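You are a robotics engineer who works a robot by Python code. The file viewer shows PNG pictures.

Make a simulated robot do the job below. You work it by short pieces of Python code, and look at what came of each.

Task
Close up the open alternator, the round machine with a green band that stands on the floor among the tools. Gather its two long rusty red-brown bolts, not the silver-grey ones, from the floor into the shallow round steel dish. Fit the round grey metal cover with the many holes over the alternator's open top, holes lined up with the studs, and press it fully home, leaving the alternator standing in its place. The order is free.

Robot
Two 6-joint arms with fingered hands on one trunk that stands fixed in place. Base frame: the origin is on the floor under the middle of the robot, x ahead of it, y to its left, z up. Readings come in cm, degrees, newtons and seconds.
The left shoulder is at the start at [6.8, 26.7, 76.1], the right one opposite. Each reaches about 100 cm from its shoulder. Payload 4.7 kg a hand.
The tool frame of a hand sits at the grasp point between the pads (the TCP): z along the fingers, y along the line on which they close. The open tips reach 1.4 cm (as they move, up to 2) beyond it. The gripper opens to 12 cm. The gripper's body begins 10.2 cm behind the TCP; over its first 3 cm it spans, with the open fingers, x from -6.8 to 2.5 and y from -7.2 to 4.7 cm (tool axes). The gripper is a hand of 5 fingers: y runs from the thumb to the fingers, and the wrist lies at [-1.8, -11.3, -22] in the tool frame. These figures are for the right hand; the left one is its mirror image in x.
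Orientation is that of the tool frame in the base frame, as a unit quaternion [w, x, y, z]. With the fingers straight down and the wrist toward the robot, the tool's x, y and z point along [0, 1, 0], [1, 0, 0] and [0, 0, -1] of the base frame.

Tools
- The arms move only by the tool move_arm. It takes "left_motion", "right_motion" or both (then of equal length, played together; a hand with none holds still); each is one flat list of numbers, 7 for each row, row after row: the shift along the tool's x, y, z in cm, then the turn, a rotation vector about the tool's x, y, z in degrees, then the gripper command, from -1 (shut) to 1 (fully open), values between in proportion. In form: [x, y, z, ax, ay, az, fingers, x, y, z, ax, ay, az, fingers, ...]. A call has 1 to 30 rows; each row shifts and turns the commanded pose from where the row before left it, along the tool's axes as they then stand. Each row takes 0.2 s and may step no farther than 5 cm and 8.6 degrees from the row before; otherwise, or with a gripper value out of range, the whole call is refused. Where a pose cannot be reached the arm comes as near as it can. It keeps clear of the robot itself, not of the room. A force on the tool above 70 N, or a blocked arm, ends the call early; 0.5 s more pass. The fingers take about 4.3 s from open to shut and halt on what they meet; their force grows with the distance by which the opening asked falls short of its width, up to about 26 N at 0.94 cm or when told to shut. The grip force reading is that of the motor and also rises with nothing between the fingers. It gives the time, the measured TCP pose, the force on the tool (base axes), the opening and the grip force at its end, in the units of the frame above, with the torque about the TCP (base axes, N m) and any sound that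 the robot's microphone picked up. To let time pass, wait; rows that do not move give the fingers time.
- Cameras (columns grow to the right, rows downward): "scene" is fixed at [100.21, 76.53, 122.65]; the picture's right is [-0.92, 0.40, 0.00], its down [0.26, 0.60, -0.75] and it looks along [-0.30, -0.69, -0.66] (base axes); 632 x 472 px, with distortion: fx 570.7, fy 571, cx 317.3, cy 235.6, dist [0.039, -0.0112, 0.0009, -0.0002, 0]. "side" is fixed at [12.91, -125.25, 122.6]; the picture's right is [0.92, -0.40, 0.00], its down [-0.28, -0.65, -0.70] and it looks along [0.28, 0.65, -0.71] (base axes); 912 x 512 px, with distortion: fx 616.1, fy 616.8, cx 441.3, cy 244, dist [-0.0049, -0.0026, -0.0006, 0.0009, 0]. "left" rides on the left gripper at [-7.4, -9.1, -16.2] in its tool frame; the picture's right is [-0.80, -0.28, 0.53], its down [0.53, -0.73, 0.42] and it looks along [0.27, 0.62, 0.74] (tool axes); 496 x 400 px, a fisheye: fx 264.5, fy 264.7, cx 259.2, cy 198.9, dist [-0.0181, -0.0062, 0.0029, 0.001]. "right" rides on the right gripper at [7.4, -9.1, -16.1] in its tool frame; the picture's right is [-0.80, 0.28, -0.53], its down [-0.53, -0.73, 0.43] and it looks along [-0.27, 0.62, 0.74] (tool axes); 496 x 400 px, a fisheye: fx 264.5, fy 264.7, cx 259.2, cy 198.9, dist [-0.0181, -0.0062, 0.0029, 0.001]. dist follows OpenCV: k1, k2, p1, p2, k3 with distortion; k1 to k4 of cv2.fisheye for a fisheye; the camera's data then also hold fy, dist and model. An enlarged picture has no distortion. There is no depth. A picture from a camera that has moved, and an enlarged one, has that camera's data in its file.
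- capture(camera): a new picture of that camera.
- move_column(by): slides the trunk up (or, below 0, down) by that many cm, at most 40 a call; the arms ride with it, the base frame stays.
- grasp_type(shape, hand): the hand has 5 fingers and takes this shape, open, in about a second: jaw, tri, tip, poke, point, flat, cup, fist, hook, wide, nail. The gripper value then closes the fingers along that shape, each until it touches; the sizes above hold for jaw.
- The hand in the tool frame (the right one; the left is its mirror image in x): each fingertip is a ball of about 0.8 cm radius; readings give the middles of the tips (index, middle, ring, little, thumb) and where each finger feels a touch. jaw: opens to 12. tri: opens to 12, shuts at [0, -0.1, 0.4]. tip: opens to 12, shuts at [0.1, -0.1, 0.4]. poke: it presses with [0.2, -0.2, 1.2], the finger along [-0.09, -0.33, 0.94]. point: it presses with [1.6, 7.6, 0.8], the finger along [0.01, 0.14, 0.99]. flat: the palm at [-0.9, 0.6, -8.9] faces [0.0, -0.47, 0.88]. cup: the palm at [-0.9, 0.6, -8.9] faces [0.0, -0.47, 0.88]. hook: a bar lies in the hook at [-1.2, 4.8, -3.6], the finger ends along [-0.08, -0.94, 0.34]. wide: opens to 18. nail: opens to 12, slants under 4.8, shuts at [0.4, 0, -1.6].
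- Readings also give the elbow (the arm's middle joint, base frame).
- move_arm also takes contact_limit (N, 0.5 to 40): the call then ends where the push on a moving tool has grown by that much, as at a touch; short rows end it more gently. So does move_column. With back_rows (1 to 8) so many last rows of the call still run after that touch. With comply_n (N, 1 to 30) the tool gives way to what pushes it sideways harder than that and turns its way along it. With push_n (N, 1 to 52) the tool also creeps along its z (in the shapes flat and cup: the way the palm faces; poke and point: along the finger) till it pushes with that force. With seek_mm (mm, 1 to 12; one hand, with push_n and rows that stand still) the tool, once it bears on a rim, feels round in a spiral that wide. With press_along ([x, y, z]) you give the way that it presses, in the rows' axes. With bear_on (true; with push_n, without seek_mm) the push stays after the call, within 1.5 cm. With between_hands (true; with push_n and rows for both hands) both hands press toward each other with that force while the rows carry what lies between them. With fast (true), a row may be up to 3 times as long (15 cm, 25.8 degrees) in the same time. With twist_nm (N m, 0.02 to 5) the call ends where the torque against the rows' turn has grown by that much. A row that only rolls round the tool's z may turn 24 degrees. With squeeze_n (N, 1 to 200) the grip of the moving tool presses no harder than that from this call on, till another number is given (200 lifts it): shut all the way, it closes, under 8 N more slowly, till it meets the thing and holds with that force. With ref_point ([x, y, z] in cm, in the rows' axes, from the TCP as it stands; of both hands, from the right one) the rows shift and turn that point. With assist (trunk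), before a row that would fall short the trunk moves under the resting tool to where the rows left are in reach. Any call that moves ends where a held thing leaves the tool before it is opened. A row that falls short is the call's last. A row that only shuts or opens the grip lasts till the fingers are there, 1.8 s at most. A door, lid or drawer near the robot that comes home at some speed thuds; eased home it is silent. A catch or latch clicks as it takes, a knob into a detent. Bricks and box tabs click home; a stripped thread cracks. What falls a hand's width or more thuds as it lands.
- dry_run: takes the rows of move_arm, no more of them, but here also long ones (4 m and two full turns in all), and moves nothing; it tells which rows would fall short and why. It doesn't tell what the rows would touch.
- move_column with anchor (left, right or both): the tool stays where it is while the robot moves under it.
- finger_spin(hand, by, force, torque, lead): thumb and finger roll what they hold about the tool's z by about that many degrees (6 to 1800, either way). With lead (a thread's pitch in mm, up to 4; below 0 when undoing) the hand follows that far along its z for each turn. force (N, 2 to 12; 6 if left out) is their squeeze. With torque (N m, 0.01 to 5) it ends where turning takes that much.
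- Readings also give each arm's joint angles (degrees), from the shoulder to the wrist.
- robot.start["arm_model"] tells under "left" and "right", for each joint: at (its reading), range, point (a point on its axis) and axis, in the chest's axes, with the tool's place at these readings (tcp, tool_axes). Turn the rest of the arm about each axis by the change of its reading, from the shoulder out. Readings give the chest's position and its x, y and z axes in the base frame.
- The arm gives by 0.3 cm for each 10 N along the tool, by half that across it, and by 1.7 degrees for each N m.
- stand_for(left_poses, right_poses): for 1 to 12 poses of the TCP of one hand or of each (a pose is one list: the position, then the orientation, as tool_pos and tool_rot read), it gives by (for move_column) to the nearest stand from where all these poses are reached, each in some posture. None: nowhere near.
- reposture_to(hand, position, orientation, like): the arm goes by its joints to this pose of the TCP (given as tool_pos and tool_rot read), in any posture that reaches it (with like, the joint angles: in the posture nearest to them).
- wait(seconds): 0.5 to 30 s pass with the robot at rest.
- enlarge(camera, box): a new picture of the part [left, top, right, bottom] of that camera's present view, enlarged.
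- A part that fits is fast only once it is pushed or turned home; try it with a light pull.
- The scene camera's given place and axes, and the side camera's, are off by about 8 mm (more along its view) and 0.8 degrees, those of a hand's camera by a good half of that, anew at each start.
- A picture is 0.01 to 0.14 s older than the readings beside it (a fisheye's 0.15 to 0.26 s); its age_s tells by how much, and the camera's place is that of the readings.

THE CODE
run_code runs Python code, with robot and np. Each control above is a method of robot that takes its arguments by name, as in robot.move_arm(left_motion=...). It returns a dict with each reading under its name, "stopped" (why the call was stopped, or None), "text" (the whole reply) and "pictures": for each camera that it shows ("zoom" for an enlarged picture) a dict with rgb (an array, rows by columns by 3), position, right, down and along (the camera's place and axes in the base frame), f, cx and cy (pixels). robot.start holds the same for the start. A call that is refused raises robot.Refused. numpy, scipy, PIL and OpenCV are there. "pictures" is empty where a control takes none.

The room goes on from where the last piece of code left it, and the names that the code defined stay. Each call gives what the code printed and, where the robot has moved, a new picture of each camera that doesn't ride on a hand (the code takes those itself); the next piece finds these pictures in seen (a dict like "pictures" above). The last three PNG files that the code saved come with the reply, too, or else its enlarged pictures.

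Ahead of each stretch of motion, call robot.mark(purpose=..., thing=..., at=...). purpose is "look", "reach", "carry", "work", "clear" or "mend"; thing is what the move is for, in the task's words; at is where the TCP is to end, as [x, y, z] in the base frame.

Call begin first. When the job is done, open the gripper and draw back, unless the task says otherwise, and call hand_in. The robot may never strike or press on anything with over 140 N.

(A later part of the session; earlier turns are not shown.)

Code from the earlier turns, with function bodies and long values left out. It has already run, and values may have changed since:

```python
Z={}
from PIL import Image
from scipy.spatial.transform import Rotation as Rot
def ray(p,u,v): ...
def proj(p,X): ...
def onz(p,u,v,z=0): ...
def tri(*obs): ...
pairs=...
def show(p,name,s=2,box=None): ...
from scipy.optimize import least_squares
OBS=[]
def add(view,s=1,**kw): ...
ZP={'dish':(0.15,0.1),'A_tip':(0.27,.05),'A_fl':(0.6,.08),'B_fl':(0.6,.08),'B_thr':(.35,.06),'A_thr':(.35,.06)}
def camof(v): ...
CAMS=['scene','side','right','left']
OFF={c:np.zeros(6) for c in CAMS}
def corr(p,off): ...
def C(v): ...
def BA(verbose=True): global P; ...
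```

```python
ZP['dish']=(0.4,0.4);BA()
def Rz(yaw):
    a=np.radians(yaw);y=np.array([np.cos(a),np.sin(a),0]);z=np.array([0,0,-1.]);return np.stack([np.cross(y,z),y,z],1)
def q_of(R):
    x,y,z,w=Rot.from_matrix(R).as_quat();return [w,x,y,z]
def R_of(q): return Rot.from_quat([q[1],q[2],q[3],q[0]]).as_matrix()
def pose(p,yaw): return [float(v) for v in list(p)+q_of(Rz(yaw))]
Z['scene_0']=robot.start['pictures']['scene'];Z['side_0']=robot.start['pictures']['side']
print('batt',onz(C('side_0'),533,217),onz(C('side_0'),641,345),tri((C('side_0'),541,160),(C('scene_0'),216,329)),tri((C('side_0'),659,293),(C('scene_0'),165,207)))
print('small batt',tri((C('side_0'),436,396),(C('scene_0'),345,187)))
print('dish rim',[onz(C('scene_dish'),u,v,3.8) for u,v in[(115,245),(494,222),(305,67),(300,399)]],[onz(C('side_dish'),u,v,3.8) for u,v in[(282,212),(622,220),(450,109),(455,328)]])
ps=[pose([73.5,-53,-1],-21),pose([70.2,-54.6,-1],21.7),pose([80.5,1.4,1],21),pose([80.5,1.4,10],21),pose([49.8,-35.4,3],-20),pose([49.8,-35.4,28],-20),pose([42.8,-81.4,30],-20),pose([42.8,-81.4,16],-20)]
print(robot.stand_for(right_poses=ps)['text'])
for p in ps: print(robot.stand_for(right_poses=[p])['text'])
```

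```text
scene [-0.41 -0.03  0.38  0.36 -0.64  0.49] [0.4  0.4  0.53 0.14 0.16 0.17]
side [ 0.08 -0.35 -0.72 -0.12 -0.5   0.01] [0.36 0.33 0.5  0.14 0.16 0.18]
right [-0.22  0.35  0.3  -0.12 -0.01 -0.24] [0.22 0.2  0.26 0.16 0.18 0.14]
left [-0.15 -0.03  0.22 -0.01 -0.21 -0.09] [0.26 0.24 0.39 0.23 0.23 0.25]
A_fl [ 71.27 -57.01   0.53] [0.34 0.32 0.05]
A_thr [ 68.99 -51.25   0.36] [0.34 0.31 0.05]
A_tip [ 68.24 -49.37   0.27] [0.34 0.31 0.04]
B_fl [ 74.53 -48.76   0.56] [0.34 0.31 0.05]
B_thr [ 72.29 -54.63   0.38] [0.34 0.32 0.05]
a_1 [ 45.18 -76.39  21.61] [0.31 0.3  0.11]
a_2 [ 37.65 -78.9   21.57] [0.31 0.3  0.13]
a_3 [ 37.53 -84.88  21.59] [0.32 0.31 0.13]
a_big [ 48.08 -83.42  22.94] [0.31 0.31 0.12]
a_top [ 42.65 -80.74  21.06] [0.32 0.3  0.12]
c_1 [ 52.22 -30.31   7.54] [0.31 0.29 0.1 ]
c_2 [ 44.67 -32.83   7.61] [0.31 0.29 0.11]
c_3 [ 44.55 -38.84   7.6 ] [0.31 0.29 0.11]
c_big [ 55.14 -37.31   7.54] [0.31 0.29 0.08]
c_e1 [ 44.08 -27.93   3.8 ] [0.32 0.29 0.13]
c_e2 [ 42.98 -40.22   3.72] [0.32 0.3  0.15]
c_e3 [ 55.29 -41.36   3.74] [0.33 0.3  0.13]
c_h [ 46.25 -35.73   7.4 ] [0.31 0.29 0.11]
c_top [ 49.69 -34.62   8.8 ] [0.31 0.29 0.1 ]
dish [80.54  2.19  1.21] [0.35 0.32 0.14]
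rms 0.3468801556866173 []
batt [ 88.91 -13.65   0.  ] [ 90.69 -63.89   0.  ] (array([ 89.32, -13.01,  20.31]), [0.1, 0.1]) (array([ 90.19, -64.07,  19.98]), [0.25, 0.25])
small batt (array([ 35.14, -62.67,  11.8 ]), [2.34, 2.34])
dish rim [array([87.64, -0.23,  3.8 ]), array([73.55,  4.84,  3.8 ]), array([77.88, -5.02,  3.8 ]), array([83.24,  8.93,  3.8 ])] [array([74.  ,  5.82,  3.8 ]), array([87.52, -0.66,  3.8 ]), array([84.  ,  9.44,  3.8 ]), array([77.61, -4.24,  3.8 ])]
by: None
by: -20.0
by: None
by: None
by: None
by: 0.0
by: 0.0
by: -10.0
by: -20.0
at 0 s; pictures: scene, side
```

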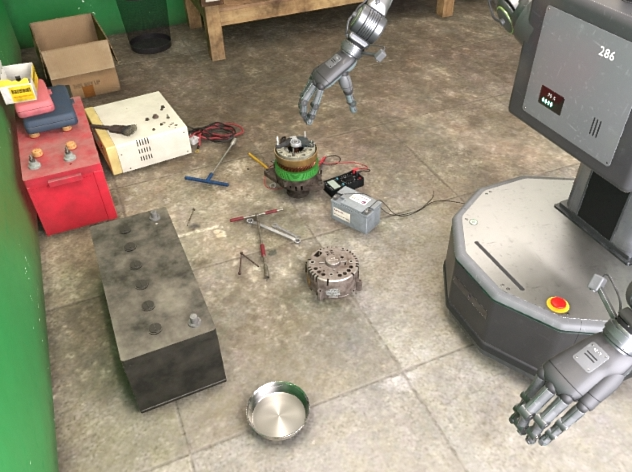

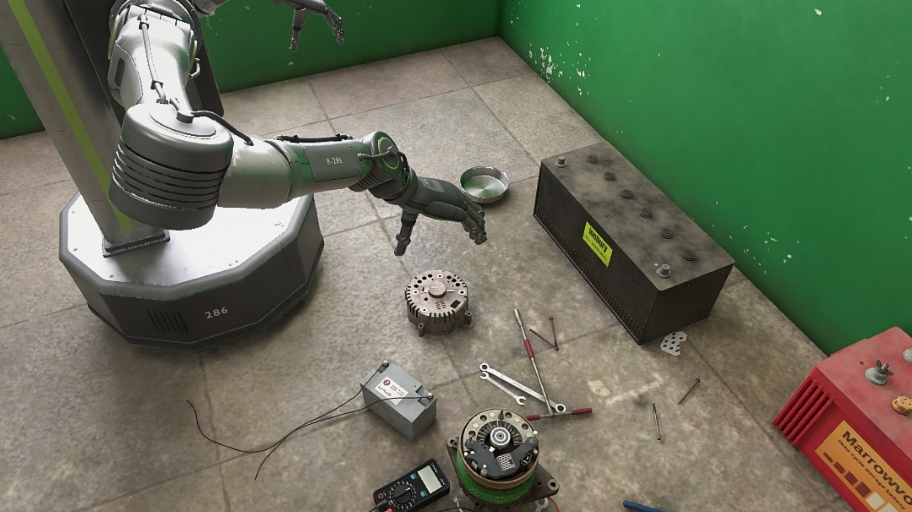

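```python
AM=robot.start['arm_model']
def fk(q,side='right',chest=(0.03,-0.07,76.16),full=False):
    m=AM[side];R=np.eye(3);t=np.zeros(3);pts=[]
    for i in range(7):
        ax=np.array(m['axis'][i]);p=np.array(m['point'][i])
        pts.append(R@p+t+chest)
        if not ax.any(): continue
        Ri=Rot.from_rotvec(ax/np.linalg.norm(ax)*np.radians(q[i]-m['at'][i])).as_matrix()
        t=R@(p-Ri@p)+t;R=R@Ri
    out=(R@np.array(m['tcp'])+t+chest,R@np.array(m['tool_axes']).T)
    return out+(np.array(pts),) if full else out
IDX=[0,1,3,4,5,6]
def ik(p,R,side='right',dz=0,q0=None):
    m=AM[side];q0=np.array(m['at'] if q0 is None else q0,float);rg=np.array(m['range'])[IDX]
    ch=np.array([0.03,-0.07,76.16+dz])
    def f(x):
        q=np.zeros(7);q[IDX]=x;a,b=fk(q,side,ch)
        return np.r_[a-p,20*Rot.from_matrix(b@R.T).as_rotvec()]
    s=least_squares(f,np.clip(q0[IDX],rg[:,0]+.1,rg[:,1]-.1),bounds=(rg[:,0],rg[:,1]))
    q=np.zeros(7);q[IDX]=s.x
    return q,round(float(np.linalg.norm(s.fun)),2),fk(q,side,ch,True)[2][3]
def RY(yaw,pitch=0,roll=0): # pitch>0: fingers lean forward (along +y tool)
    return Rz(yaw)@Rot.from_euler('XY',[-pitch,roll],degrees=True).as_matrix()
print(RY(0,20)[:,2])
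for dz in (-20,-23.5):
  print(dz)
  for n,p,R in [('B',[73.3,-52,-1],RY(-21)),('A',[70,-53.7,-1],RY(21.7)),('A10',[70,-53.7,-1],RY(10)),('Ap',[70,-53.7,-1],RY(21.7,10)),('dish',[80,2,2],RY(21)),('dish15',[80,2,2],RY(21,15)),('dish30',[80,2,2],RY(21,30)),('dish30up',[80,2,10],RY(21,30)),('cov',[49.7,-34.6,3],RY(-20)),('alt',[42.7,-80.7,30],RY(-20)),('alt',[42.7,-80.7,16],RY(-20)),('cov',[49.7,-34.6,3],RY(-5)),('alt',[42.7,-80.7,30],RY(-5)),('alt',[42.7,-80.7,16],RY(-5))]:
    print(n,*ik(np.array(p),R,dz=dz))
```

```text
[ 0.34  0.   -0.94]
-20
B [ 26.92  27.83   0.    59.87  15.38 -53.51  18.9 ] 0.0 [ 29.85 -44.8   24.48]
A [ 27.52  35.61   0.    49.8   59.42 -54.77 -46.09] 0.0 [ 29.57 -49.71  27.61]
A10 [ 24.6   34.56   0.    56.68  49.   -51.86 -27.37] 0.0 [ 27.79 -49.39  26.12]
Ap [ 22.97  36.46   0.    52.13  72.18 -46.98 -54.37] 0.0 [ 26.53 -50.72  26.35]
dish [ 49.61  -9.43   0.    38.25   0.1  -48.02  -1.31] 0.0 [ 39.81 -14.78  30.09]
dish15 [ 38.1  -10.96   0.    52.22  -0.26 -36.77  -6.45] 0.0 [ 34.1  -15.5   24.37]
dish30 [ 31.11 -11.54   0.    54.96   9.06 -18.81 -18.16] 0.0 [ 30.23 -15.99  21.47]
dish30up [ 30.24 -12.86   0.    70.22   3.86 -33.19 -13.94] 0.0 [ 29.49 -15.16  21.28]
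cov [ -3.32   9.85   0.   118.7   -3.55 -80.96  22.12] 0.0 [  7.61 -34.07  14.05]
alt [-40.27 110.24   0.    83.06 125.65 -22.02  -7.06] 2.31 [  9.36 -67.39  69.  ]
alt [-20.88  80.96   0.    84.36  75.79 -33.04  13.12] 0.0 [  2.4  -68.81  49.74]
cov [ -3.83  15.37   0.   118.     9.64 -77.04  11.  ] 0.0 [  7.19 -38.08  14.94]
alt [-42.98 110.26   0.    78.62 157.99 -26.71 -50.37] 1.33 [  9.27 -67.42  68.9 ]
alt [-18.46  80.02   0.    77.81  98.79 -35.54 -22.11] 0.0 [  3.1  -68.74  48.92]
-23.5
B [ 26.59  29.39   0.    65.89  16.19 -59.17  20.01] 0.0 [ 29.52 -45.87  21.39]
A [ 26.48  37.5    0.    56.76  58.08 -58.6  -40.51] 0.0 [ 28.69 -50.97  24.51]
A10 [ 23.93  36.45   0.    62.94  48.06 -56.16 -22.81] 0.0 [ 27.16 -50.62  23.17]
Ap [ 21.74  38.48   0.    59.23  69.33 -49.69 -47.2 ] 0.0 [ 25.52 -52.05  23.34]
dish [ 48.48  -9.65   0.    46.51  -0.27 -55.27  -1.56] 0.0 [ 39.28 -14.82  25.98]
dish15 [ 37.63 -11.36   0.    59.1   -0.7  -43.25  -6.47] 0.0 [ 33.78 -15.28  20.69]
dish30 [ 30.26 -12.19   0.    62.41   6.16 -25.45 -15.86] 0.0 [ 29.62 -15.63  17.71]
dish30up [ 30.9  -13.23   0.    75.3    2.58 -38.81 -12.68] 0.0 [ 29.78 -14.82  18.07]
cov [ -1.47  11.39   0.   123.31  -2.4  -87.45  22.76] 0.0 [  9.05 -35.18  10.8 ]
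alt [-34.47 110.26   0.    79.1  125.85 -32.11  -8.15] 3.6 [  9.56 -67.31  65.77]
alt [-25.01  87.58   0.    86.57  80.64 -29.96  15.52] 0.0 [  2.82 -69.32  51.1 ]
cov [ -2.14  17.35   0.   122.58  10.96 -83.03  13.15] 0.0 [  8.52 -39.48  11.88]
alt [-37.85 110.28   0.    74.38 151.94 -35.57 -44.68] 2.57 [  9.46 -67.35  65.63]
alt [-22.18  85.89   0.    80.13 104.74 -33.21 -21.55] 0.0 [  3.2  -69.27  49.76]
at 0 s; pictures: none, as the robot has not moved
```

```python
def poseR(p,R): return [float(v) for v in list(p)+q_of(R)]
def sf(p,R,side='right'): return robot.stand_for(**{side+'_poses':[poseR(p,R)]})['text']
for yaw in (21.7,15,10,0):
    print('A',yaw,[sf([70,-53.7,-.8],RY(yaw,pt)) for pt in (0,5,10,20)])
for x,y in((80.5,2),(78,1)):
  for yaw in (0,21,40):
    print('dish',x,yaw,[sf([x,y,2],RY(yaw,pt)) for pt in (0,10,20,30)])
def row_to(p0,R0,p1,R1,g):
    return list(R0.T@(np.array(p1)-p0))+list(np.degrees(Rot.from_matrix(R0.T@R1).as_rotvec()))+[g]
p0=np.array(robot.start['right_tool_pos']);R0=R_of(robot.start['right_tool_rot'])
print(robot.dry_run(right_motion=row_to(p0,R0,[70,-53.7,22],RY(21.7),1))['text'])
print(robot.dry_run(right_motion=row_to(p0,R0,[80,2,25],RY(21.7),1))['text'])
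```

```text
A 21.7 ['by: None', 'by: None', 'by: None', 'by: None']
A 15 ['by: -20.0', 'by: -20.0', 'by: -20.0', 'by: -20.0']
A 10 ['by: -20.0', 'by: -20.0', 'by: -20.0', 'by: -20.0']
A 0 ['by: -20.0', 'by: -20.0', 'by: -20.0', 'by: -20.0']
dish 80.5 0 ['by: None', 'by: None', 'by: None', 'by: None']
dish 80.5 21 ['by: None', 'by: None', 'by: None', 'by: None']
dish 80.5 40 ['by: None', 'by: None', 'by: None', 'by: None']
dish 78 0 ['by: None', 'by: None', 'by: None', 'by: None']
dish 78 21 ['by: None', 'by: None', 'by: None', 'by: None']
dish 78 40 ['by: None', 'by: None', 'by: -20.0', 'by: None']
every row is in reach
right fingertips at the last pose, as now bent (base frame): [[76.1, -50.6, 21.7], [76.9, -52.4, 21.6], [77.7, -54.2, 22.1], [78.2, -56.0, 24.3], [63.7, -56.3, 21.8]]
every row is in reach
right fingertips at the last pose, as now bent (base frame): [[86.0, 5.1, 24.7], [86.8, 3.3, 24.6], [87.6, 1.5, 25.1], [88.1, -0.3, 27.3], [73.6, -0.6, 24.7]]
at 0 s; pictures: scene, side
```

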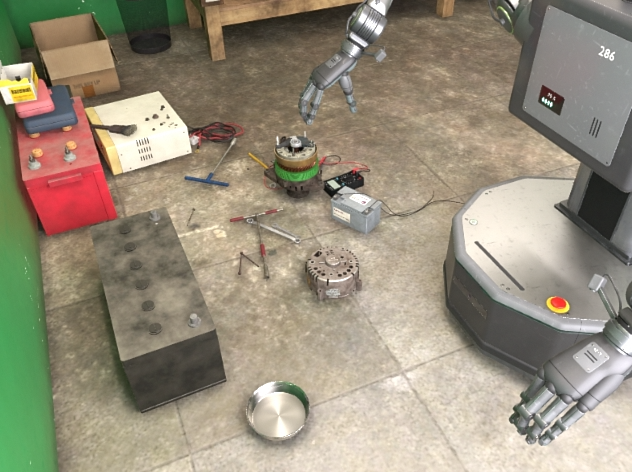

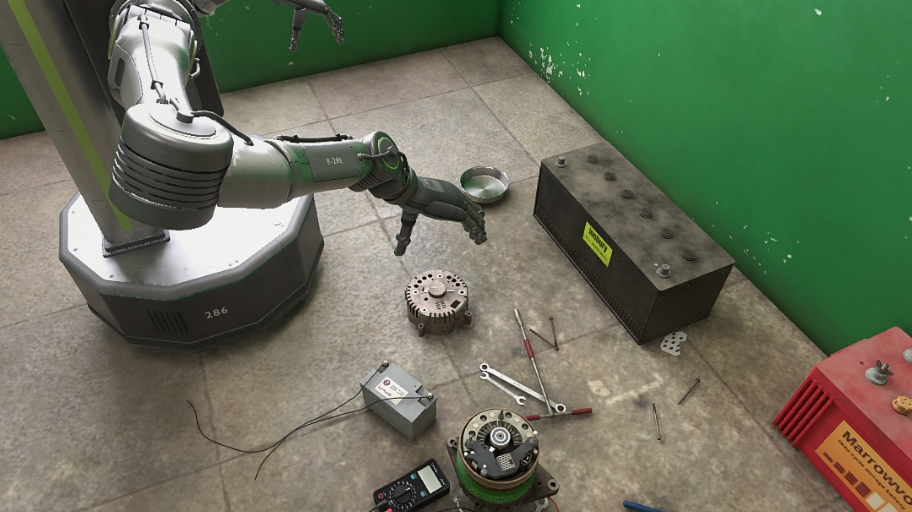

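```python
S=dict(robot.start)
def upd(r,pr=True):
    S.update({k:v for k,v in r.items() if k!='pictures'})
    if pr:
        print('\n'.join(l for l in r['text'].split('\n') if not l.startswith('left_') and not l.startswith('chest axes')))
    return r
def cur(): return np.array(S['right_tool_pos'],float),R_of(S['right_tool_rot'])
robot.mark(purpose='reach',thing='first rusty red-brown bolt',at=[73.3,-52,6])
upd(robot.move_column(by=-22),False)
r=upd(robot.grasp_type(shape='nail',hand='right'))
print(r['right_tool_rot'],r['left_tool_pos'])
Z['r1']=robot.capture(camera='right')['pictures']['right'];show(Z['r1'],'r1')
```

```text
t: 4.3
right_tool_pos: [42.47, -52.81, 22.98]
right_tool_rot: [-0.001, 0.708, 0.707, 0.0]
right_contact_force: [-0.2, -0.1, 0.0]
right_ft_torque: [-0.03, -0.01, 0.02]
right_grip_width: 11.61
right_grip_force: 0.1
right_shape: nail
right_fingertips: [[-0.02, 6.28, 0.46], [-1.06, -0.4, -4.95], [-3.0, -0.78, -6.33], [-4.39, -0.93, -6.77], [-0.06, -6.9, 0.21]]
right_joint angles: [-29.9, 101.5, 0.0, 130.0, 41.9, -35.0, 63.7]
right_elbow: [6.69, -68.66, 62.19]
trunk travel left (down, up): [-1.8, 92.2]
chest position: [0.13, -0.1, 54.15]
[-0.001, 0.708, 0.707, 0.0] [44.18, 40.67, 15.81]
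at 4 s; pictures: scene, side, r1.png
```

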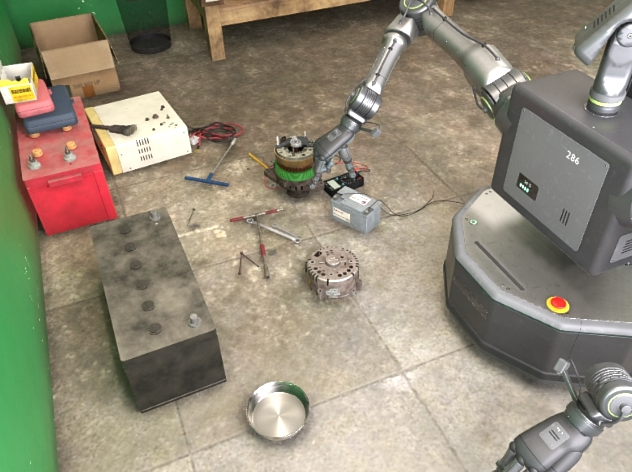

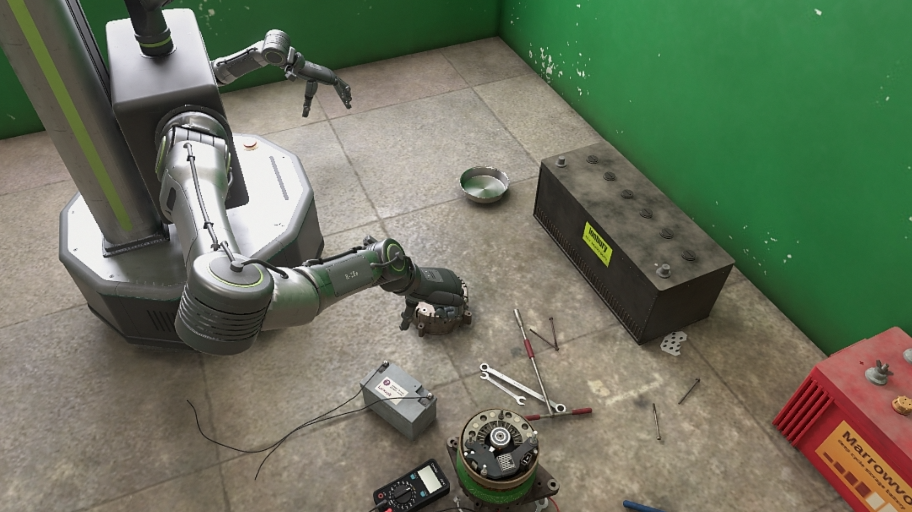

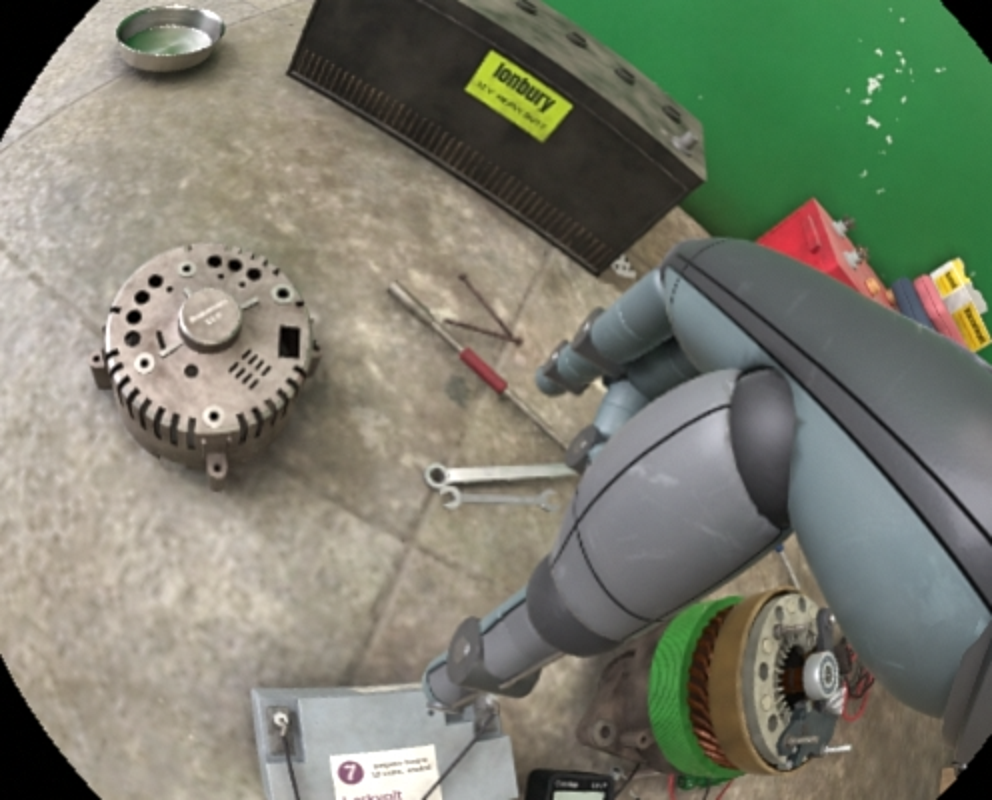

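```python
Z['r1_cov']=robot.enlarge(camera='right',box=[45,118,162,245])['pictures']['zoom']
Z['r1_bolts']=robot.enlarge(camera='right',box=[205,120,275,190])['pictures']['zoom']
Z['r1_alt']=robot.enlarge(camera='right',box=[340,290,440,390])['pictures']['zoom']
for k in ('r1_cov','r1_bolts','r1_alt'):
    show(Z[k],k);print(k,Z[k]['position'],{n:(proj(C(k),P[n])[0]*2+.5).round(0) for n in P if n[0] in {'r1_cov':'c','r1_bolts':'AB','r1_alt':'a'}[k]})
```

```text
r1_cov [ 33.28 -45.59  39.28] {'c_1': array([497., 231.]), 'c_2': array([341., 513.]), 'c_3': array([630., 674.]), 'c_big': array([854., 334.]), 'c_e1': array([ 98., 490.]), 'c_e2': array([635., 824.]), 'c_e3': array([967., 490.]), 'c_h': array([542., 542.]), 'c_top': array([605., 377.])}
r1_bolts [ 33.28 -45.59  39.28] {'A_fl': array([755., 728.]), 'A_thr': array([388., 617.]), 'A_tip': array([259., 580.]), 'B_fl': array([385., 284.]), 'B_thr': array([645., 603.])}
r1_alt [ 33.28 -45.59  39.28] {'a_1': array([437., 184.]), 'a_2': array([565., 639.]), 'a_3': array([738., 731.]), 'a_big': array([651., 170.]), 'a_top': array([545., 376.])}
at 4 s; pictures: r1_cov.png, r1_bolts.png, r1_alt.png
```

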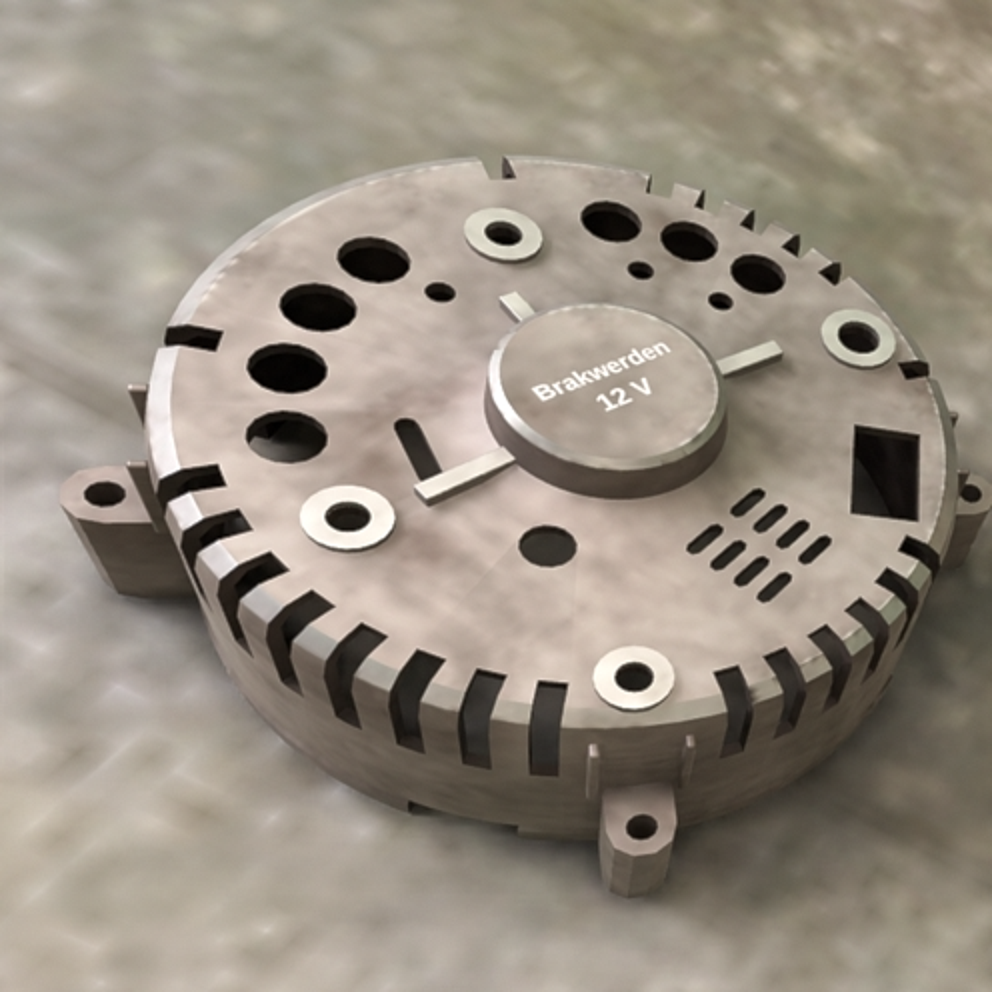

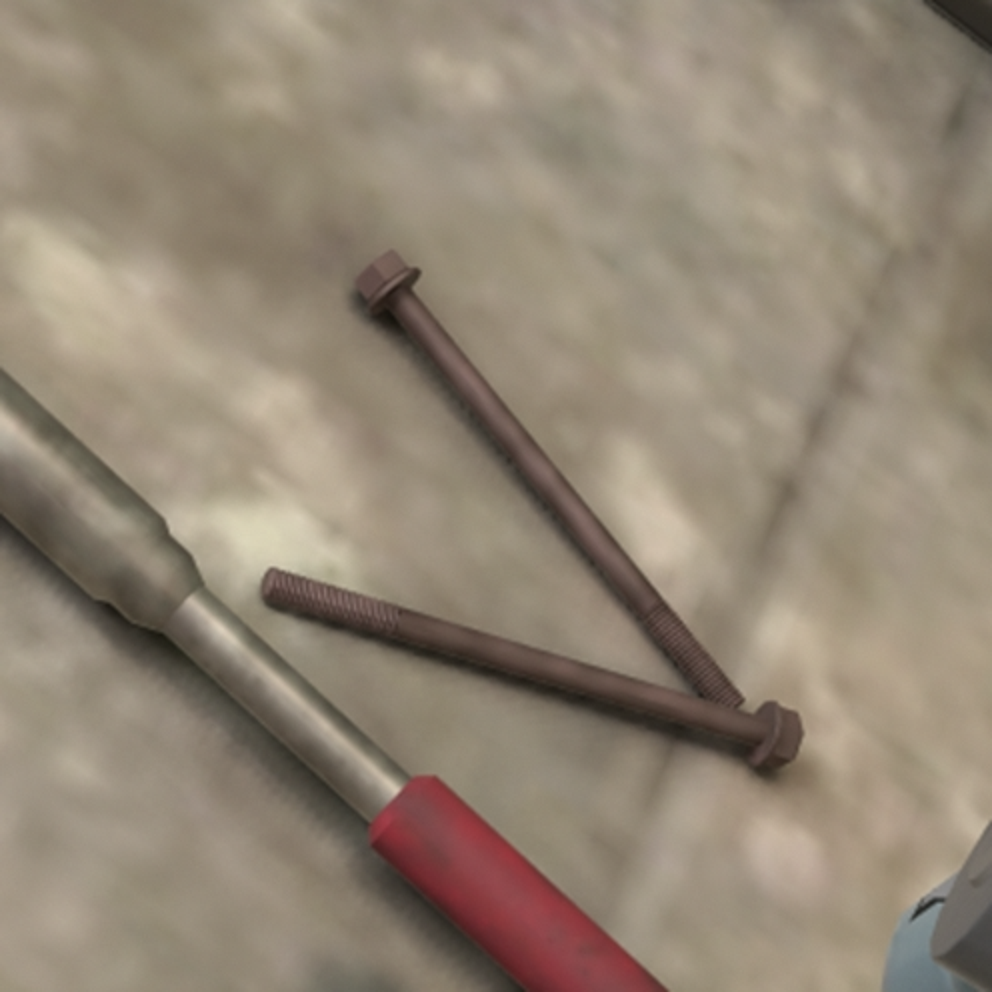

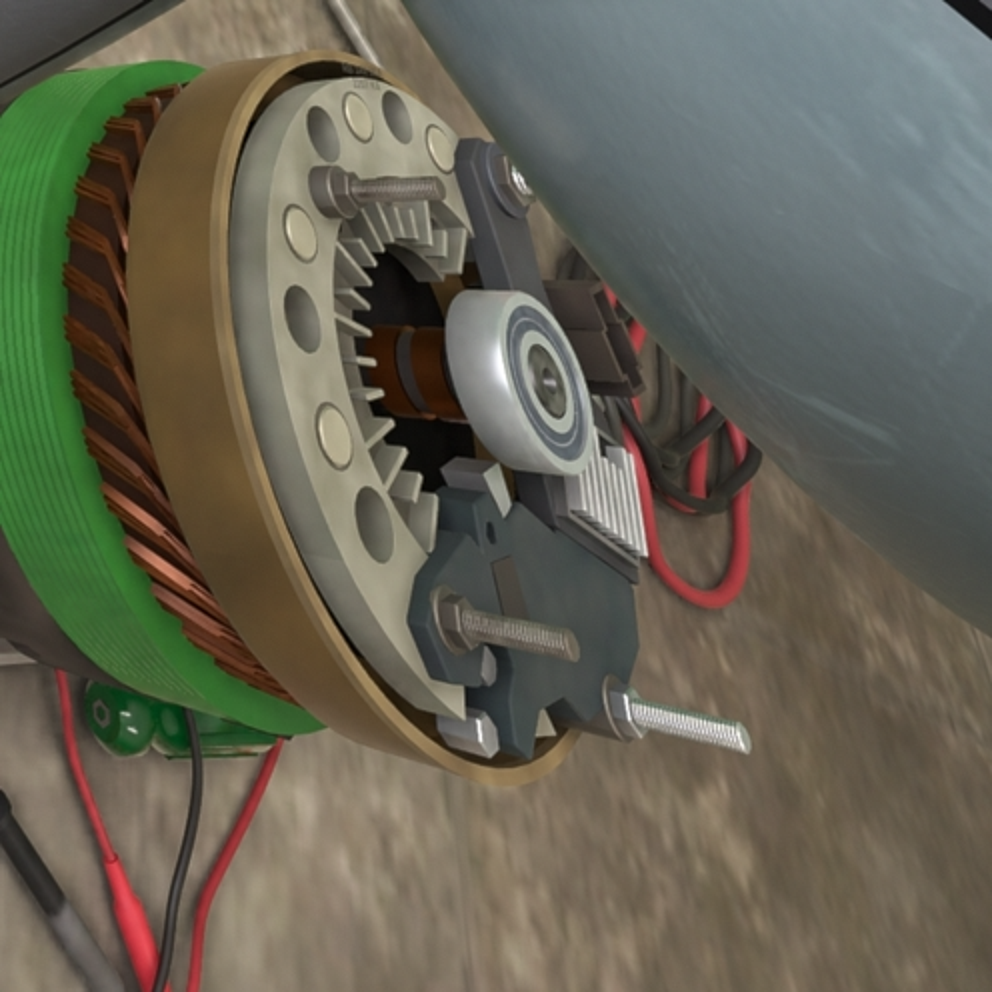

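```python
add('r1_cov',2,c_big=(858,337),c_1=(503,233),c_2=(347,516),c_3=(633,677),c_e1=(104,493),c_e2=(641,826),c_e3=(970,493),c_h=(548,546))
add('r1_bolts',2,A_tip=(270,586),A_fl=(768,733),B_fl=(394,291),B_thr=(655,611),A_thr=(399,624))
add('r1_alt',2,a_1=(440,188),a_2=(572,646),a_3=(743,738),a_top=(548,381))
VOFF={}
def stop_of(v): return v.split('_')[0] if camof(v) in('right','left') else None
def C(v): return corr(Z[v],OFF[camof(v)]+VOFF.get(stop_of(v),0))
def BA(verbose=True):
    global P
    names=sorted({o[0] for o in OBS if sum(q[0]==o[0] for q in OBS)>1})
    X0=[tri(*[(C(o[1]),o[2],o[3]) for o in OBS if o[0]==n])[0] for n in names]
    ob=[o for o in OBS if o[0] in names]
    stops=sorted({stop_of(o[1]) for o in ob}-{None});n0=24+6*len(stops)
    def f(x):
        off={c:x[6*i:6*i+6] for i,c in enumerate(CAMS+stops)}
        X=dict(zip(names,x[n0:].reshape(-1,3)))
        cs={v:corr(Z[v],off[camof(v)]+off.get(stop_of(v),0)) for v in {o[1] for o in ob}}
        r=[]
        for n,v,a,b in ob:
            d=np.linalg.norm(X[n]-cs[v]['position'])
            s=np.hypot(0.6,(0.04 if n[0] in 'AB' else 0.012)*cs[v]['f']/d)
            r+=list((proj(cs[v],X[n])[0]-(a,b))/s)
        for c in CAMS:
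            k=1 if c[0]=='s' else .55
            r+=list(off[c]/(k*np.array([.5,.5,.8,.5,.5,.5])))
        for c in stops: r+=list(off[c]/np.array([.1,.1,.1,.06,.06,.06]))
        for n,(z,s) in ZP.items():
            if n in X: r.append((X[n][2]-z)/s)
        return np.array(r)
    s=least_squares(f,np.concatenate([np.concatenate([OFF[c] for c in CAMS]),np.zeros(6*len(stops)),np.ravel(X0)]))
    cov=np.linalg.inv(s.jac.T@s.jac);sd=np.sqrt(np.diag(cov))
    for i,c in enumerate(CAMS+stops):
        (OFF if c in CAMS else VOFF)[c]=s.x[6*i:6*i+6];print(c,s.x[6*i:6*i+6],sd[6*i:6*i+6])
    P=dict(zip(names,s.x[n0:].reshape(-1,3)))
    if verbose:
        for i,n in enumerate(names): print(n,P[n],sd[n0+3*i:n0+3+3*i])
    rr=s.fun[:2*len(ob)].reshape(-1,2)
    print('rms',np.sqrt((rr**2).mean()),[(o[0],o[1],r.round(1)) for o,r in zip(ob,rr) if np.abs(r).max()>2])
BA()
from scipy.interpolate import CubicSpline, PchipInterpolator
from scipy.special import comb
CMD=[np.array([42.36,-52.88,23.0]),Rz(0)]
def bez(pts,t):
    n=len(pts)-1;return sum(comb(n,i)*np.outer(t**i*(1-t)**(n-i),p) for i,p in enumerate(pts))
def plan(p1,R1,g,via=(),n=None,vmax=3.8,g0=None,start=None,rspan=(0,1)):
    p0,R0=start or CMD
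    pts=[np.array(p,float) for p in [p0,*via,p1]]
    B=bez(pts,np.linspace(0,1,400));L=np.r_[0,np.cumsum(np.linalg.norm(np.diff(B,axis=0),axis=1))]
    rv=Rot.from_matrix(R0.T@R1).as_rotvec();ang=np.degrees(np.linalg.norm(rv))
    if n is None: n=int(max(np.ceil(1.5*L[-1]/vmax),np.ceil(1.5*ang/7/(rspan[1]-rspan[0])),2))
    t=np.arange(1,n+1)/n;s=3*t**2-2*t**3
    rows=[];pp,Rp=p0,R0;way=[]
    for i,si in enumerate(s):
        p=np.array([np.interp(si*L[-1],L,B[:,k]) for k in range(3)]) if L[-1]>1e-9 else p0
        R=R0@Rot.from_rotvec(rv*np.clip((si-rspan[0])/(rspan[1]-rspan[0]),0,1)).as_matrix()
        gi=g if g0 is None else g0+(g-g0)*t[i]
        rows+=row_to(pp,Rp,p,R,gi);pp,Rp=p,R;way.append(p)
    plan.way=np.array(way)
    return [float(v) for v in rows]
def advance(rows):
    p,R=CMD
    for r in np.reshape(rows,(-1,7)):
        p=p+R@r[:3];R=R@Rot.from_rotvec(np.radians(r[3:6])).as_matrix()
    CMD[:]=[p,R]
def run(rows,**kw):
    r=upd(robot.move_arm(right_motion=rows,**kw));advance(rows)
    p,R=cur();print('meas-cmd',p-CMD[0],np.degrees(Rot.from_matrix(R@CMD[1].T).as_rotvec()))
    return r
def gw(w,full=12): return 2*w/full-1
dB=P['B_thr']-P['B_fl'];dB/=np.linalg.norm(dB);gB=P['B_fl']+3.1*dB
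yawB=np.degrees(np.arctan2(dB[0],-dB[1]));print(gB,yawB)
RB=Rz(yawB);hov=gB-RB@np.array([.35,0,0]);hov[2]=4
rows=plan(hov,RB,gw(1.8),via=[[hov[0]-4,hov[1],16]],n=18)
d=robot.dry_run(right_motion=rows);print(d['text'])
if 'every row is in reach' in d['text']:
    robot.mark(purpose='reach',thing='first rusty red-brown bolt',at=[float(v) for v in hov])
    run(rows)
    Z['r2']=robot.capture(camera='right')['pictures']['right'];show(Z['r2'],'r2')
```

```text
scene [-0.41 -0.08  0.47  0.35 -0.65  0.52] [0.39 0.36 0.5  0.13 0.15 0.16]
side [ 0.06 -0.42 -0.74 -0.16 -0.48  0.02] [0.36 0.3  0.46 0.13 0.15 0.16]
right [-0.24  0.32  0.33 -0.11 -0.   -0.27] [0.21 0.2  0.24 0.15 0.16 0.14]
left [-0.12 -0.04  0.17  0.01 -0.17 -0.08] [0.25 0.24 0.39 0.23 0.23 0.25]
l0 [-0.02 -0.    0.01  0.   -0.01 -0.  ] [0.1  0.1  0.1  0.06 0.06 0.06]
r0 [ 0.    0.05  0.01 -0.02  0.04  0.01] [0.08 0.08 0.08 0.05 0.05 0.05]
r1 [-0.04 -0.01  0.01  0.01 -0.04 -0.03] [0.08 0.08 0.08 0.05 0.05 0.05]
A_fl [ 71.28 -57.08   0.54] [0.32 0.3  0.05]
A_thr [ 68.99 -51.32   0.36] [0.32 0.29 0.04]
A_tip [ 68.24 -49.44   0.28] [0.31 0.29 0.04]
B_fl [ 74.53 -48.82   0.55] [0.32 0.29 0.05]
B_thr [ 72.28 -54.7    0.38] [0.32 0.3  0.04]
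a_1 [ 45.19 -76.42  21.59] [0.29 0.28 0.1 ]
a_2 [ 37.65 -78.93  21.58] [0.3  0.28 0.11]
a_3 [ 37.54 -84.91  21.58] [0.31 0.29 0.12]
a_big [ 48.08 -83.45  22.93] [0.3  0.29 0.11]
a_top [ 42.66 -80.77  21.03] [0.3  0.29 0.11]
c_1 [ 52.23 -30.38   7.53] [0.29 0.27 0.09]
c_2 [ 44.68 -32.89   7.6 ] [0.29 0.27 0.1 ]
c_3 [ 44.56 -38.88   7.59] [0.3  0.27 0.09]
c_big [ 55.14 -37.36   7.53] [0.3  0.27 0.07]
c_e1 [ 44.09 -28.     3.78] [0.3  0.28 0.11]
c_e2 [ 43.   -40.29   3.73] [0.3  0.28 0.11]
c_e3 [ 55.3  -41.41   3.71] [0.3  0.28 0.09]
c_h [ 46.26 -35.79   7.38] [0.29 0.27 0.09]
c_top [ 49.7  -34.68   8.79] [0.29 0.27 0.09]
dish [80.55  2.1   1.19] [0.33 0.31 0.12]
rms 0.47430210292935543 []
[ 73.42 -51.72   0.47] -20.934454108493522
every row is in reach
right fingertips at the last pose, as now bent (base frame): [[79.1, -54.4, 3.6], [72.5, -53.0, 9.1], [71.4, -54.6, 10.4], [70.7, -55.7, 10.8], [66.8, -49.7, 3.9]]
t: 8.8
right_tool_pos: [73.24, -52.08, 3.95]
right_tool_rot: [-0.001, 0.823, 0.568, 0.0]
right_contact_force: [-0.7, 0.2, 1.2]
right_ft_torque: [0.0, -0.02, 0.0]
right_grip_width: 1.67
right_grip_force: 0.1
right_shape: nail
right_fingertips: [[0.3, 1.82, -1.51], [-1.03, -0.5, -5.54], [-2.99, -0.87, -6.62], [-4.45, -0.99, -7.37], [0.34, -1.79, -1.56]]
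right_joint angles: [26.6, 31.4, 0.0, 71.5, 17.7, -64.6, 21.1]
right_elbow: [29.38, -47.2, 23.34]
right joints allow a turn about the tool's z of: [90.0, -70.0]
trunk travel left (down, up): [-1.8, 92.2]
chest position: [0.25, -0.06, 54.15]
meas-cmd [-0.06 -0.04 -0.05] [0.09 0.06 0.16]
at 9 s; pictures: scene, side, r2.png
```

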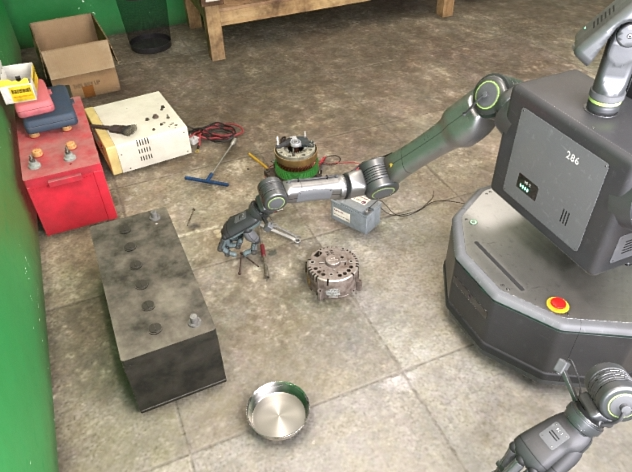

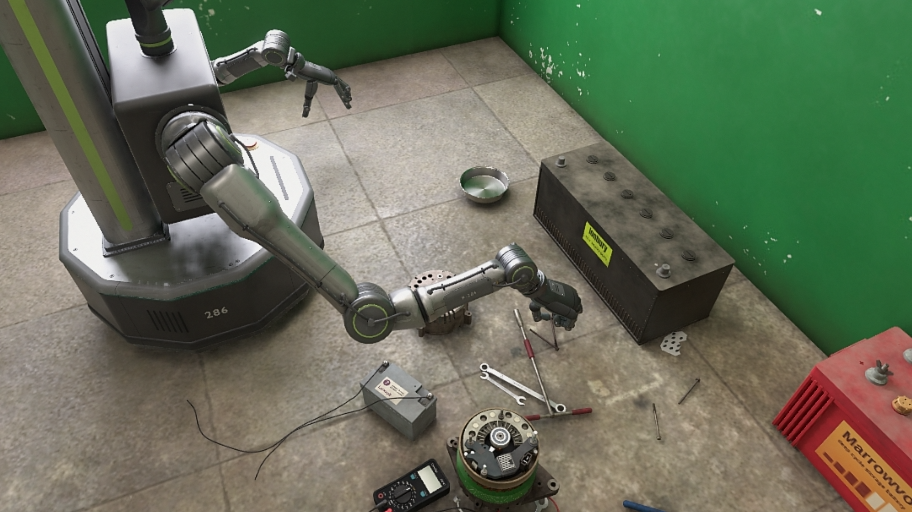

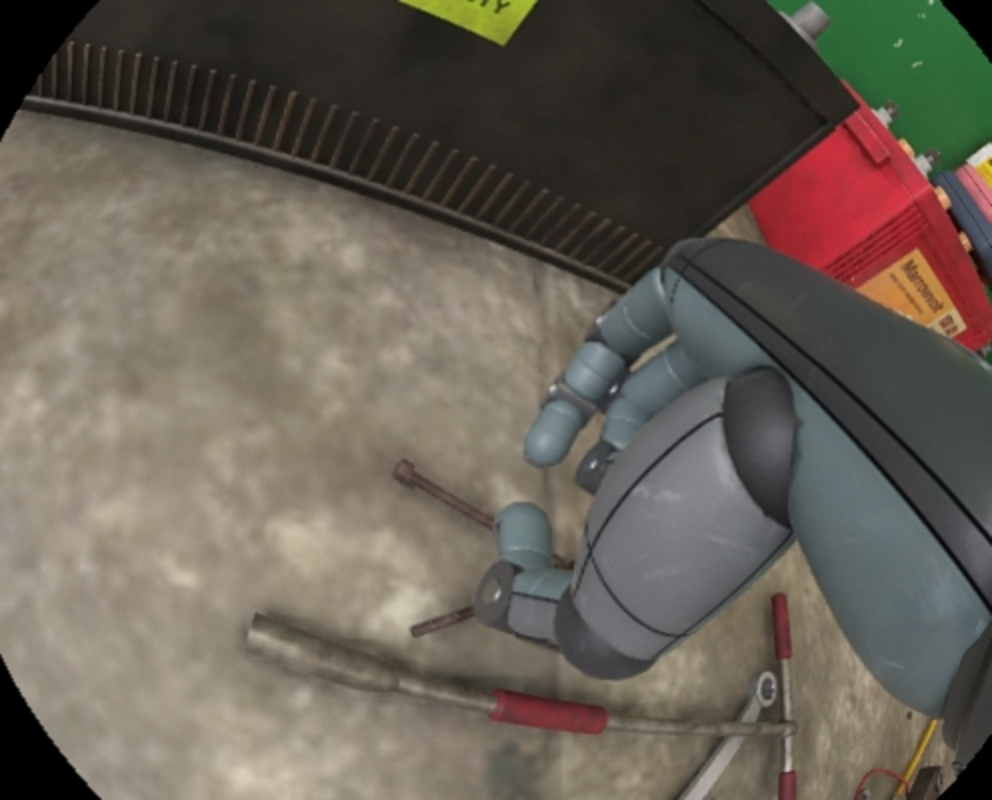

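```python
Z['r2_bolts']=robot.enlarge(camera='right',box=[185,205,305,325])['pictures']['zoom']
k='r2_bolts';show(Z[k],k)
print({n:(proj(C(k),P[n])[0]*2+.5).round(0) for n in P if n[0] in 'AB'})
p,R=CMD
print([(proj(C(k),p+R@np.array(S['right_fingertips'][i]))[0]*2+.5).round(0) for i in (0,4)])
print(Z[k]['position'],Z['r2']['position'],R.T@(Z[k]['position']-p))
```

```text
{'A_fl': array([835., 637.]), 'A_thr': array([382., 837.]), 'A_tip': array([195., 920.]), 'B_fl': array([198., 264.]), 'B_thr': array([657., 534.])}
[array([734., 116.]), array([631., 438.])]
[ 67.45 -42.1   20.18] [ 67.45 -42.1   20.18] [  7.2   -9.01 -16.18]
at 9 s; pictures: r2_bolts.png
```

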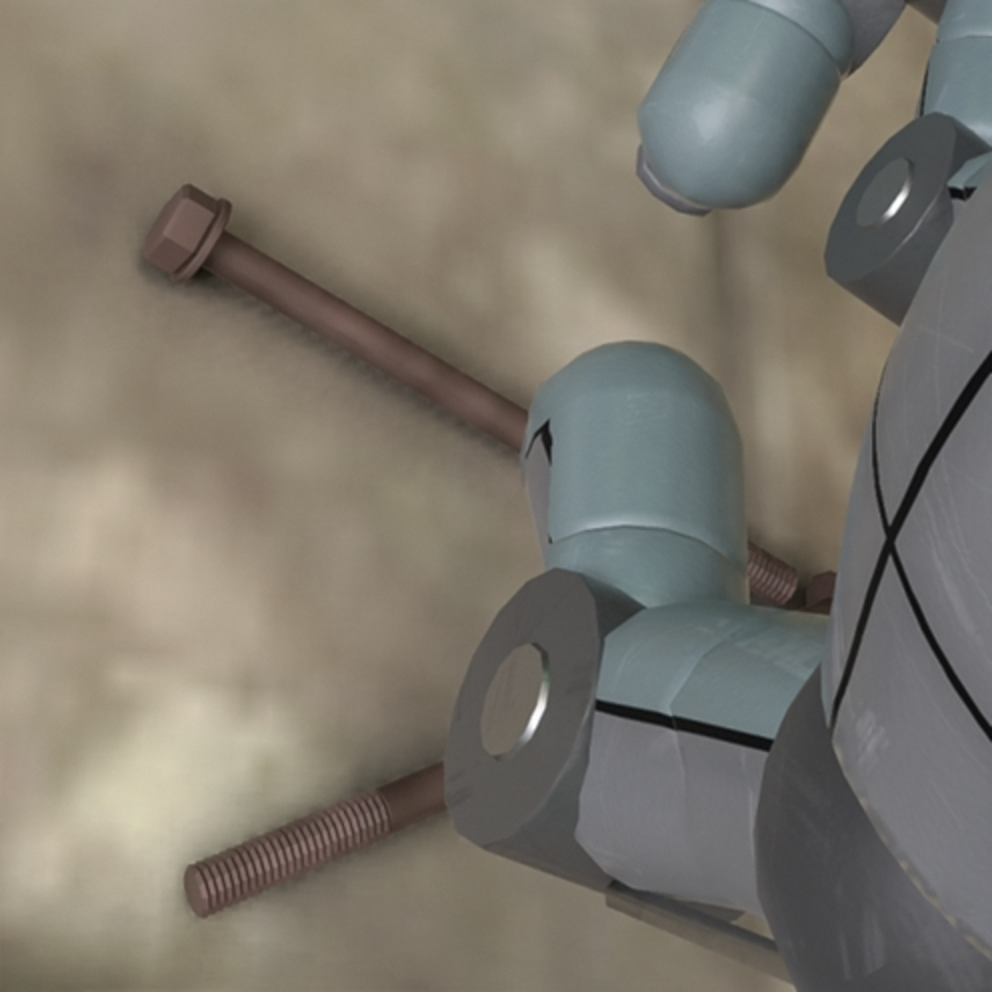

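```python
add('r2_bolts',2,A_tip=(197,891),B_fl=(203,240),A_thr=(383,810))
BA()
print([(proj(C(k),p+R@np.array(S['right_fingertips'][i]))[0]*2+.5).round(0) for i in (0,4)])
dB=P['B_thr']-P['B_fl'];dB/=np.linalg.norm(dB);gB=P['B_fl']+3.1*dB
print(gB,R.T@(gB-p))
```

```text
scene [-0.39 -0.1   0.34  0.35 -0.73  0.61] [0.39 0.36 0.45 0.12 0.13 0.13]
side [ 0.05 -0.36 -0.95 -0.16 -0.4  -0.07] [0.31 0.3  0.38 0.12 0.12 0.13]
right [-0.13  0.37  0.42 -0.03  0.08 -0.28] [0.18 0.18 0.21 0.12 0.13 0.13]
left [-0.14 -0.08  0.16  0.05 -0.19 -0.13] [0.25 0.24 0.39 0.22 0.22 0.25]
l0 [-0.02 -0.01  0.01  0.   -0.01 -0.01] [0.1  0.1  0.1  0.06 0.06 0.06]
r0 [ 0.01  0.04 -0.01 -0.01  0.04  0.02] [0.08 0.07 0.08 0.05 0.05 0.05]
r1 [-0.02 -0.04  0.04  0.02 -0.03 -0.03] [0.07 0.07 0.07 0.05 0.05 0.05]
r2 [-0.01  0.05 -0.01 -0.01 -0.   -0.  ] [0.08 0.09 0.09 0.06 0.06 0.06]
A_fl [ 71.5  -57.27   0.55] [0.24 0.23 0.05]
A_thr [ 69.2  -51.49   0.35] [0.24 0.23 0.04]
A_tip [ 68.46 -49.61   0.27] [0.24 0.23 0.04]
B_fl [ 74.75 -49.     0.56] [0.23 0.23 0.04]
B_thr [ 72.5  -54.88   0.39] [0.24 0.23 0.04]
a_1 [ 45.33 -76.61  21.59] [0.23 0.21 0.09]
a_2 [ 37.79 -79.13  21.57] [0.24 0.22 0.1 ]
a_3 [ 37.67 -85.11  21.57] [0.24 0.22 0.11]
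a_big [ 48.23 -83.65  22.94] [0.23 0.22 0.1 ]
a_top [ 42.81 -80.96  21.03] [0.23 0.22 0.1 ]
c_1 [ 52.41 -30.52   7.49] [0.24 0.23 0.08]
c_2 [ 44.85 -33.04   7.54] [0.24 0.23 0.08]
c_3 [ 44.73 -39.04   7.54] [0.24 0.22 0.08]
c_big [ 55.32 -37.52   7.49] [0.24 0.22 0.06]
c_e1 [ 44.27 -28.15   3.71] [0.25 0.24 0.09]
c_e2 [ 43.17 -40.45   3.67] [0.25 0.23 0.1 ]
c_e3 [ 55.49 -41.57   3.67] [0.24 0.23 0.08]
c_h [ 46.43 -35.94   7.33] [0.24 0.23 0.08]
c_top [ 49.87 -34.83   8.74] [0.24 0.23 0.08]
dish [80.77  2.    1.16] [0.27 0.27 0.11]
rms 0.46851566727324806 []
[array([721., 108.]), array([616., 431.])]
[ 73.65 -51.89   0.47] [0.27 0.27 3.53]
at 9 s; pictures: none, as the robot has not moved
```

```python
t=gB-RB@np.array([.33,0.05,0]);t[2]=0.3
robot.mark(purpose='reach',thing='first rusty red-brown bolt',at=[float(t[0]),float(t[1]),-0.6])
run(plan(t,RB,gw(1.8),n=4))
run([0,0,0,0,0,0,gw(1.8)]*4,push_n=3)
Z['r3']=robot.enlarge(camera='right',box=[185,170,325,310])['pictures']['zoom'];show(Z['r3'],'r3')
```

```text
t: 10.0
right_tool_pos: [73.28, -52.33, 0.36]
right_tool_rot: [-0.002, 0.823, 0.568, 0.0]
right_contact_force: [0.4, -0.4, -0.9]
right_ft_torque: [0.0, 0.02, 0.0]
right_grip_width: 1.67
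right_grip_force: 0.1
right_shape: nail
right_fingertips: [[0.3, 1.82, -1.51], [-1.03, -0.5, -5.54], [-2.99, -0.87, -6.62], [-4.45, -0.99, -7.37], [0.34, -1.79, -1.56]]
right_joint angles: [26.7, 29.9, 0.0, 65.8, 16.9, -59.1, 19.7]
right_elbow: [29.51, -46.06, 23.06]
right joints allow a turn about the tool's z of: [80.0, -60.0]
trunk travel left (down, up): [-1.8, 92.2]
chest position: [0.25, -0.06, 54.15]
meas-cmd [-0.2  -0.15  0.06] [0.19 0.13 0.16]
t: 11.2
right_tool_pos: [73.44, -52.29, -0.23]
right_tool_rot: [-0.001, 0.823, 0.568, 0.0]
right_contact_force: [0.5, 0.3, -0.3]
right_mean force: [-0.18, -0.35, 0.17]
right_ft_torque: [0.02, 0.01, 0.0]
right_grip_width: 1.67
right_grip_force: 0.0
right_shape: nail
right_fingertips: [[0.3, 1.82, -1.51], [-1.03, -0.5, -5.54], [-2.99, -0.87, -6.62], [-4.45, -0.99, -7.37], [0.34, -1.79, -1.56]]
right_joint angles: [26.7, 29.6, 0.0, 64.9, 16.7, -58.2, 19.6]
right_elbow: [29.4, -46.07, 23.06]
right joints allow a turn about the tool's z of: [80.0, -60.0]
trunk travel left (down, up): [-1.8, 92.2]
chest position: [0.25, -0.05, 54.15]
meas-cmd [-0.04 -0.11 -0.53] [0.09 0.06 0.16]
at 11 s; pictures: scene, side, r3.png
```

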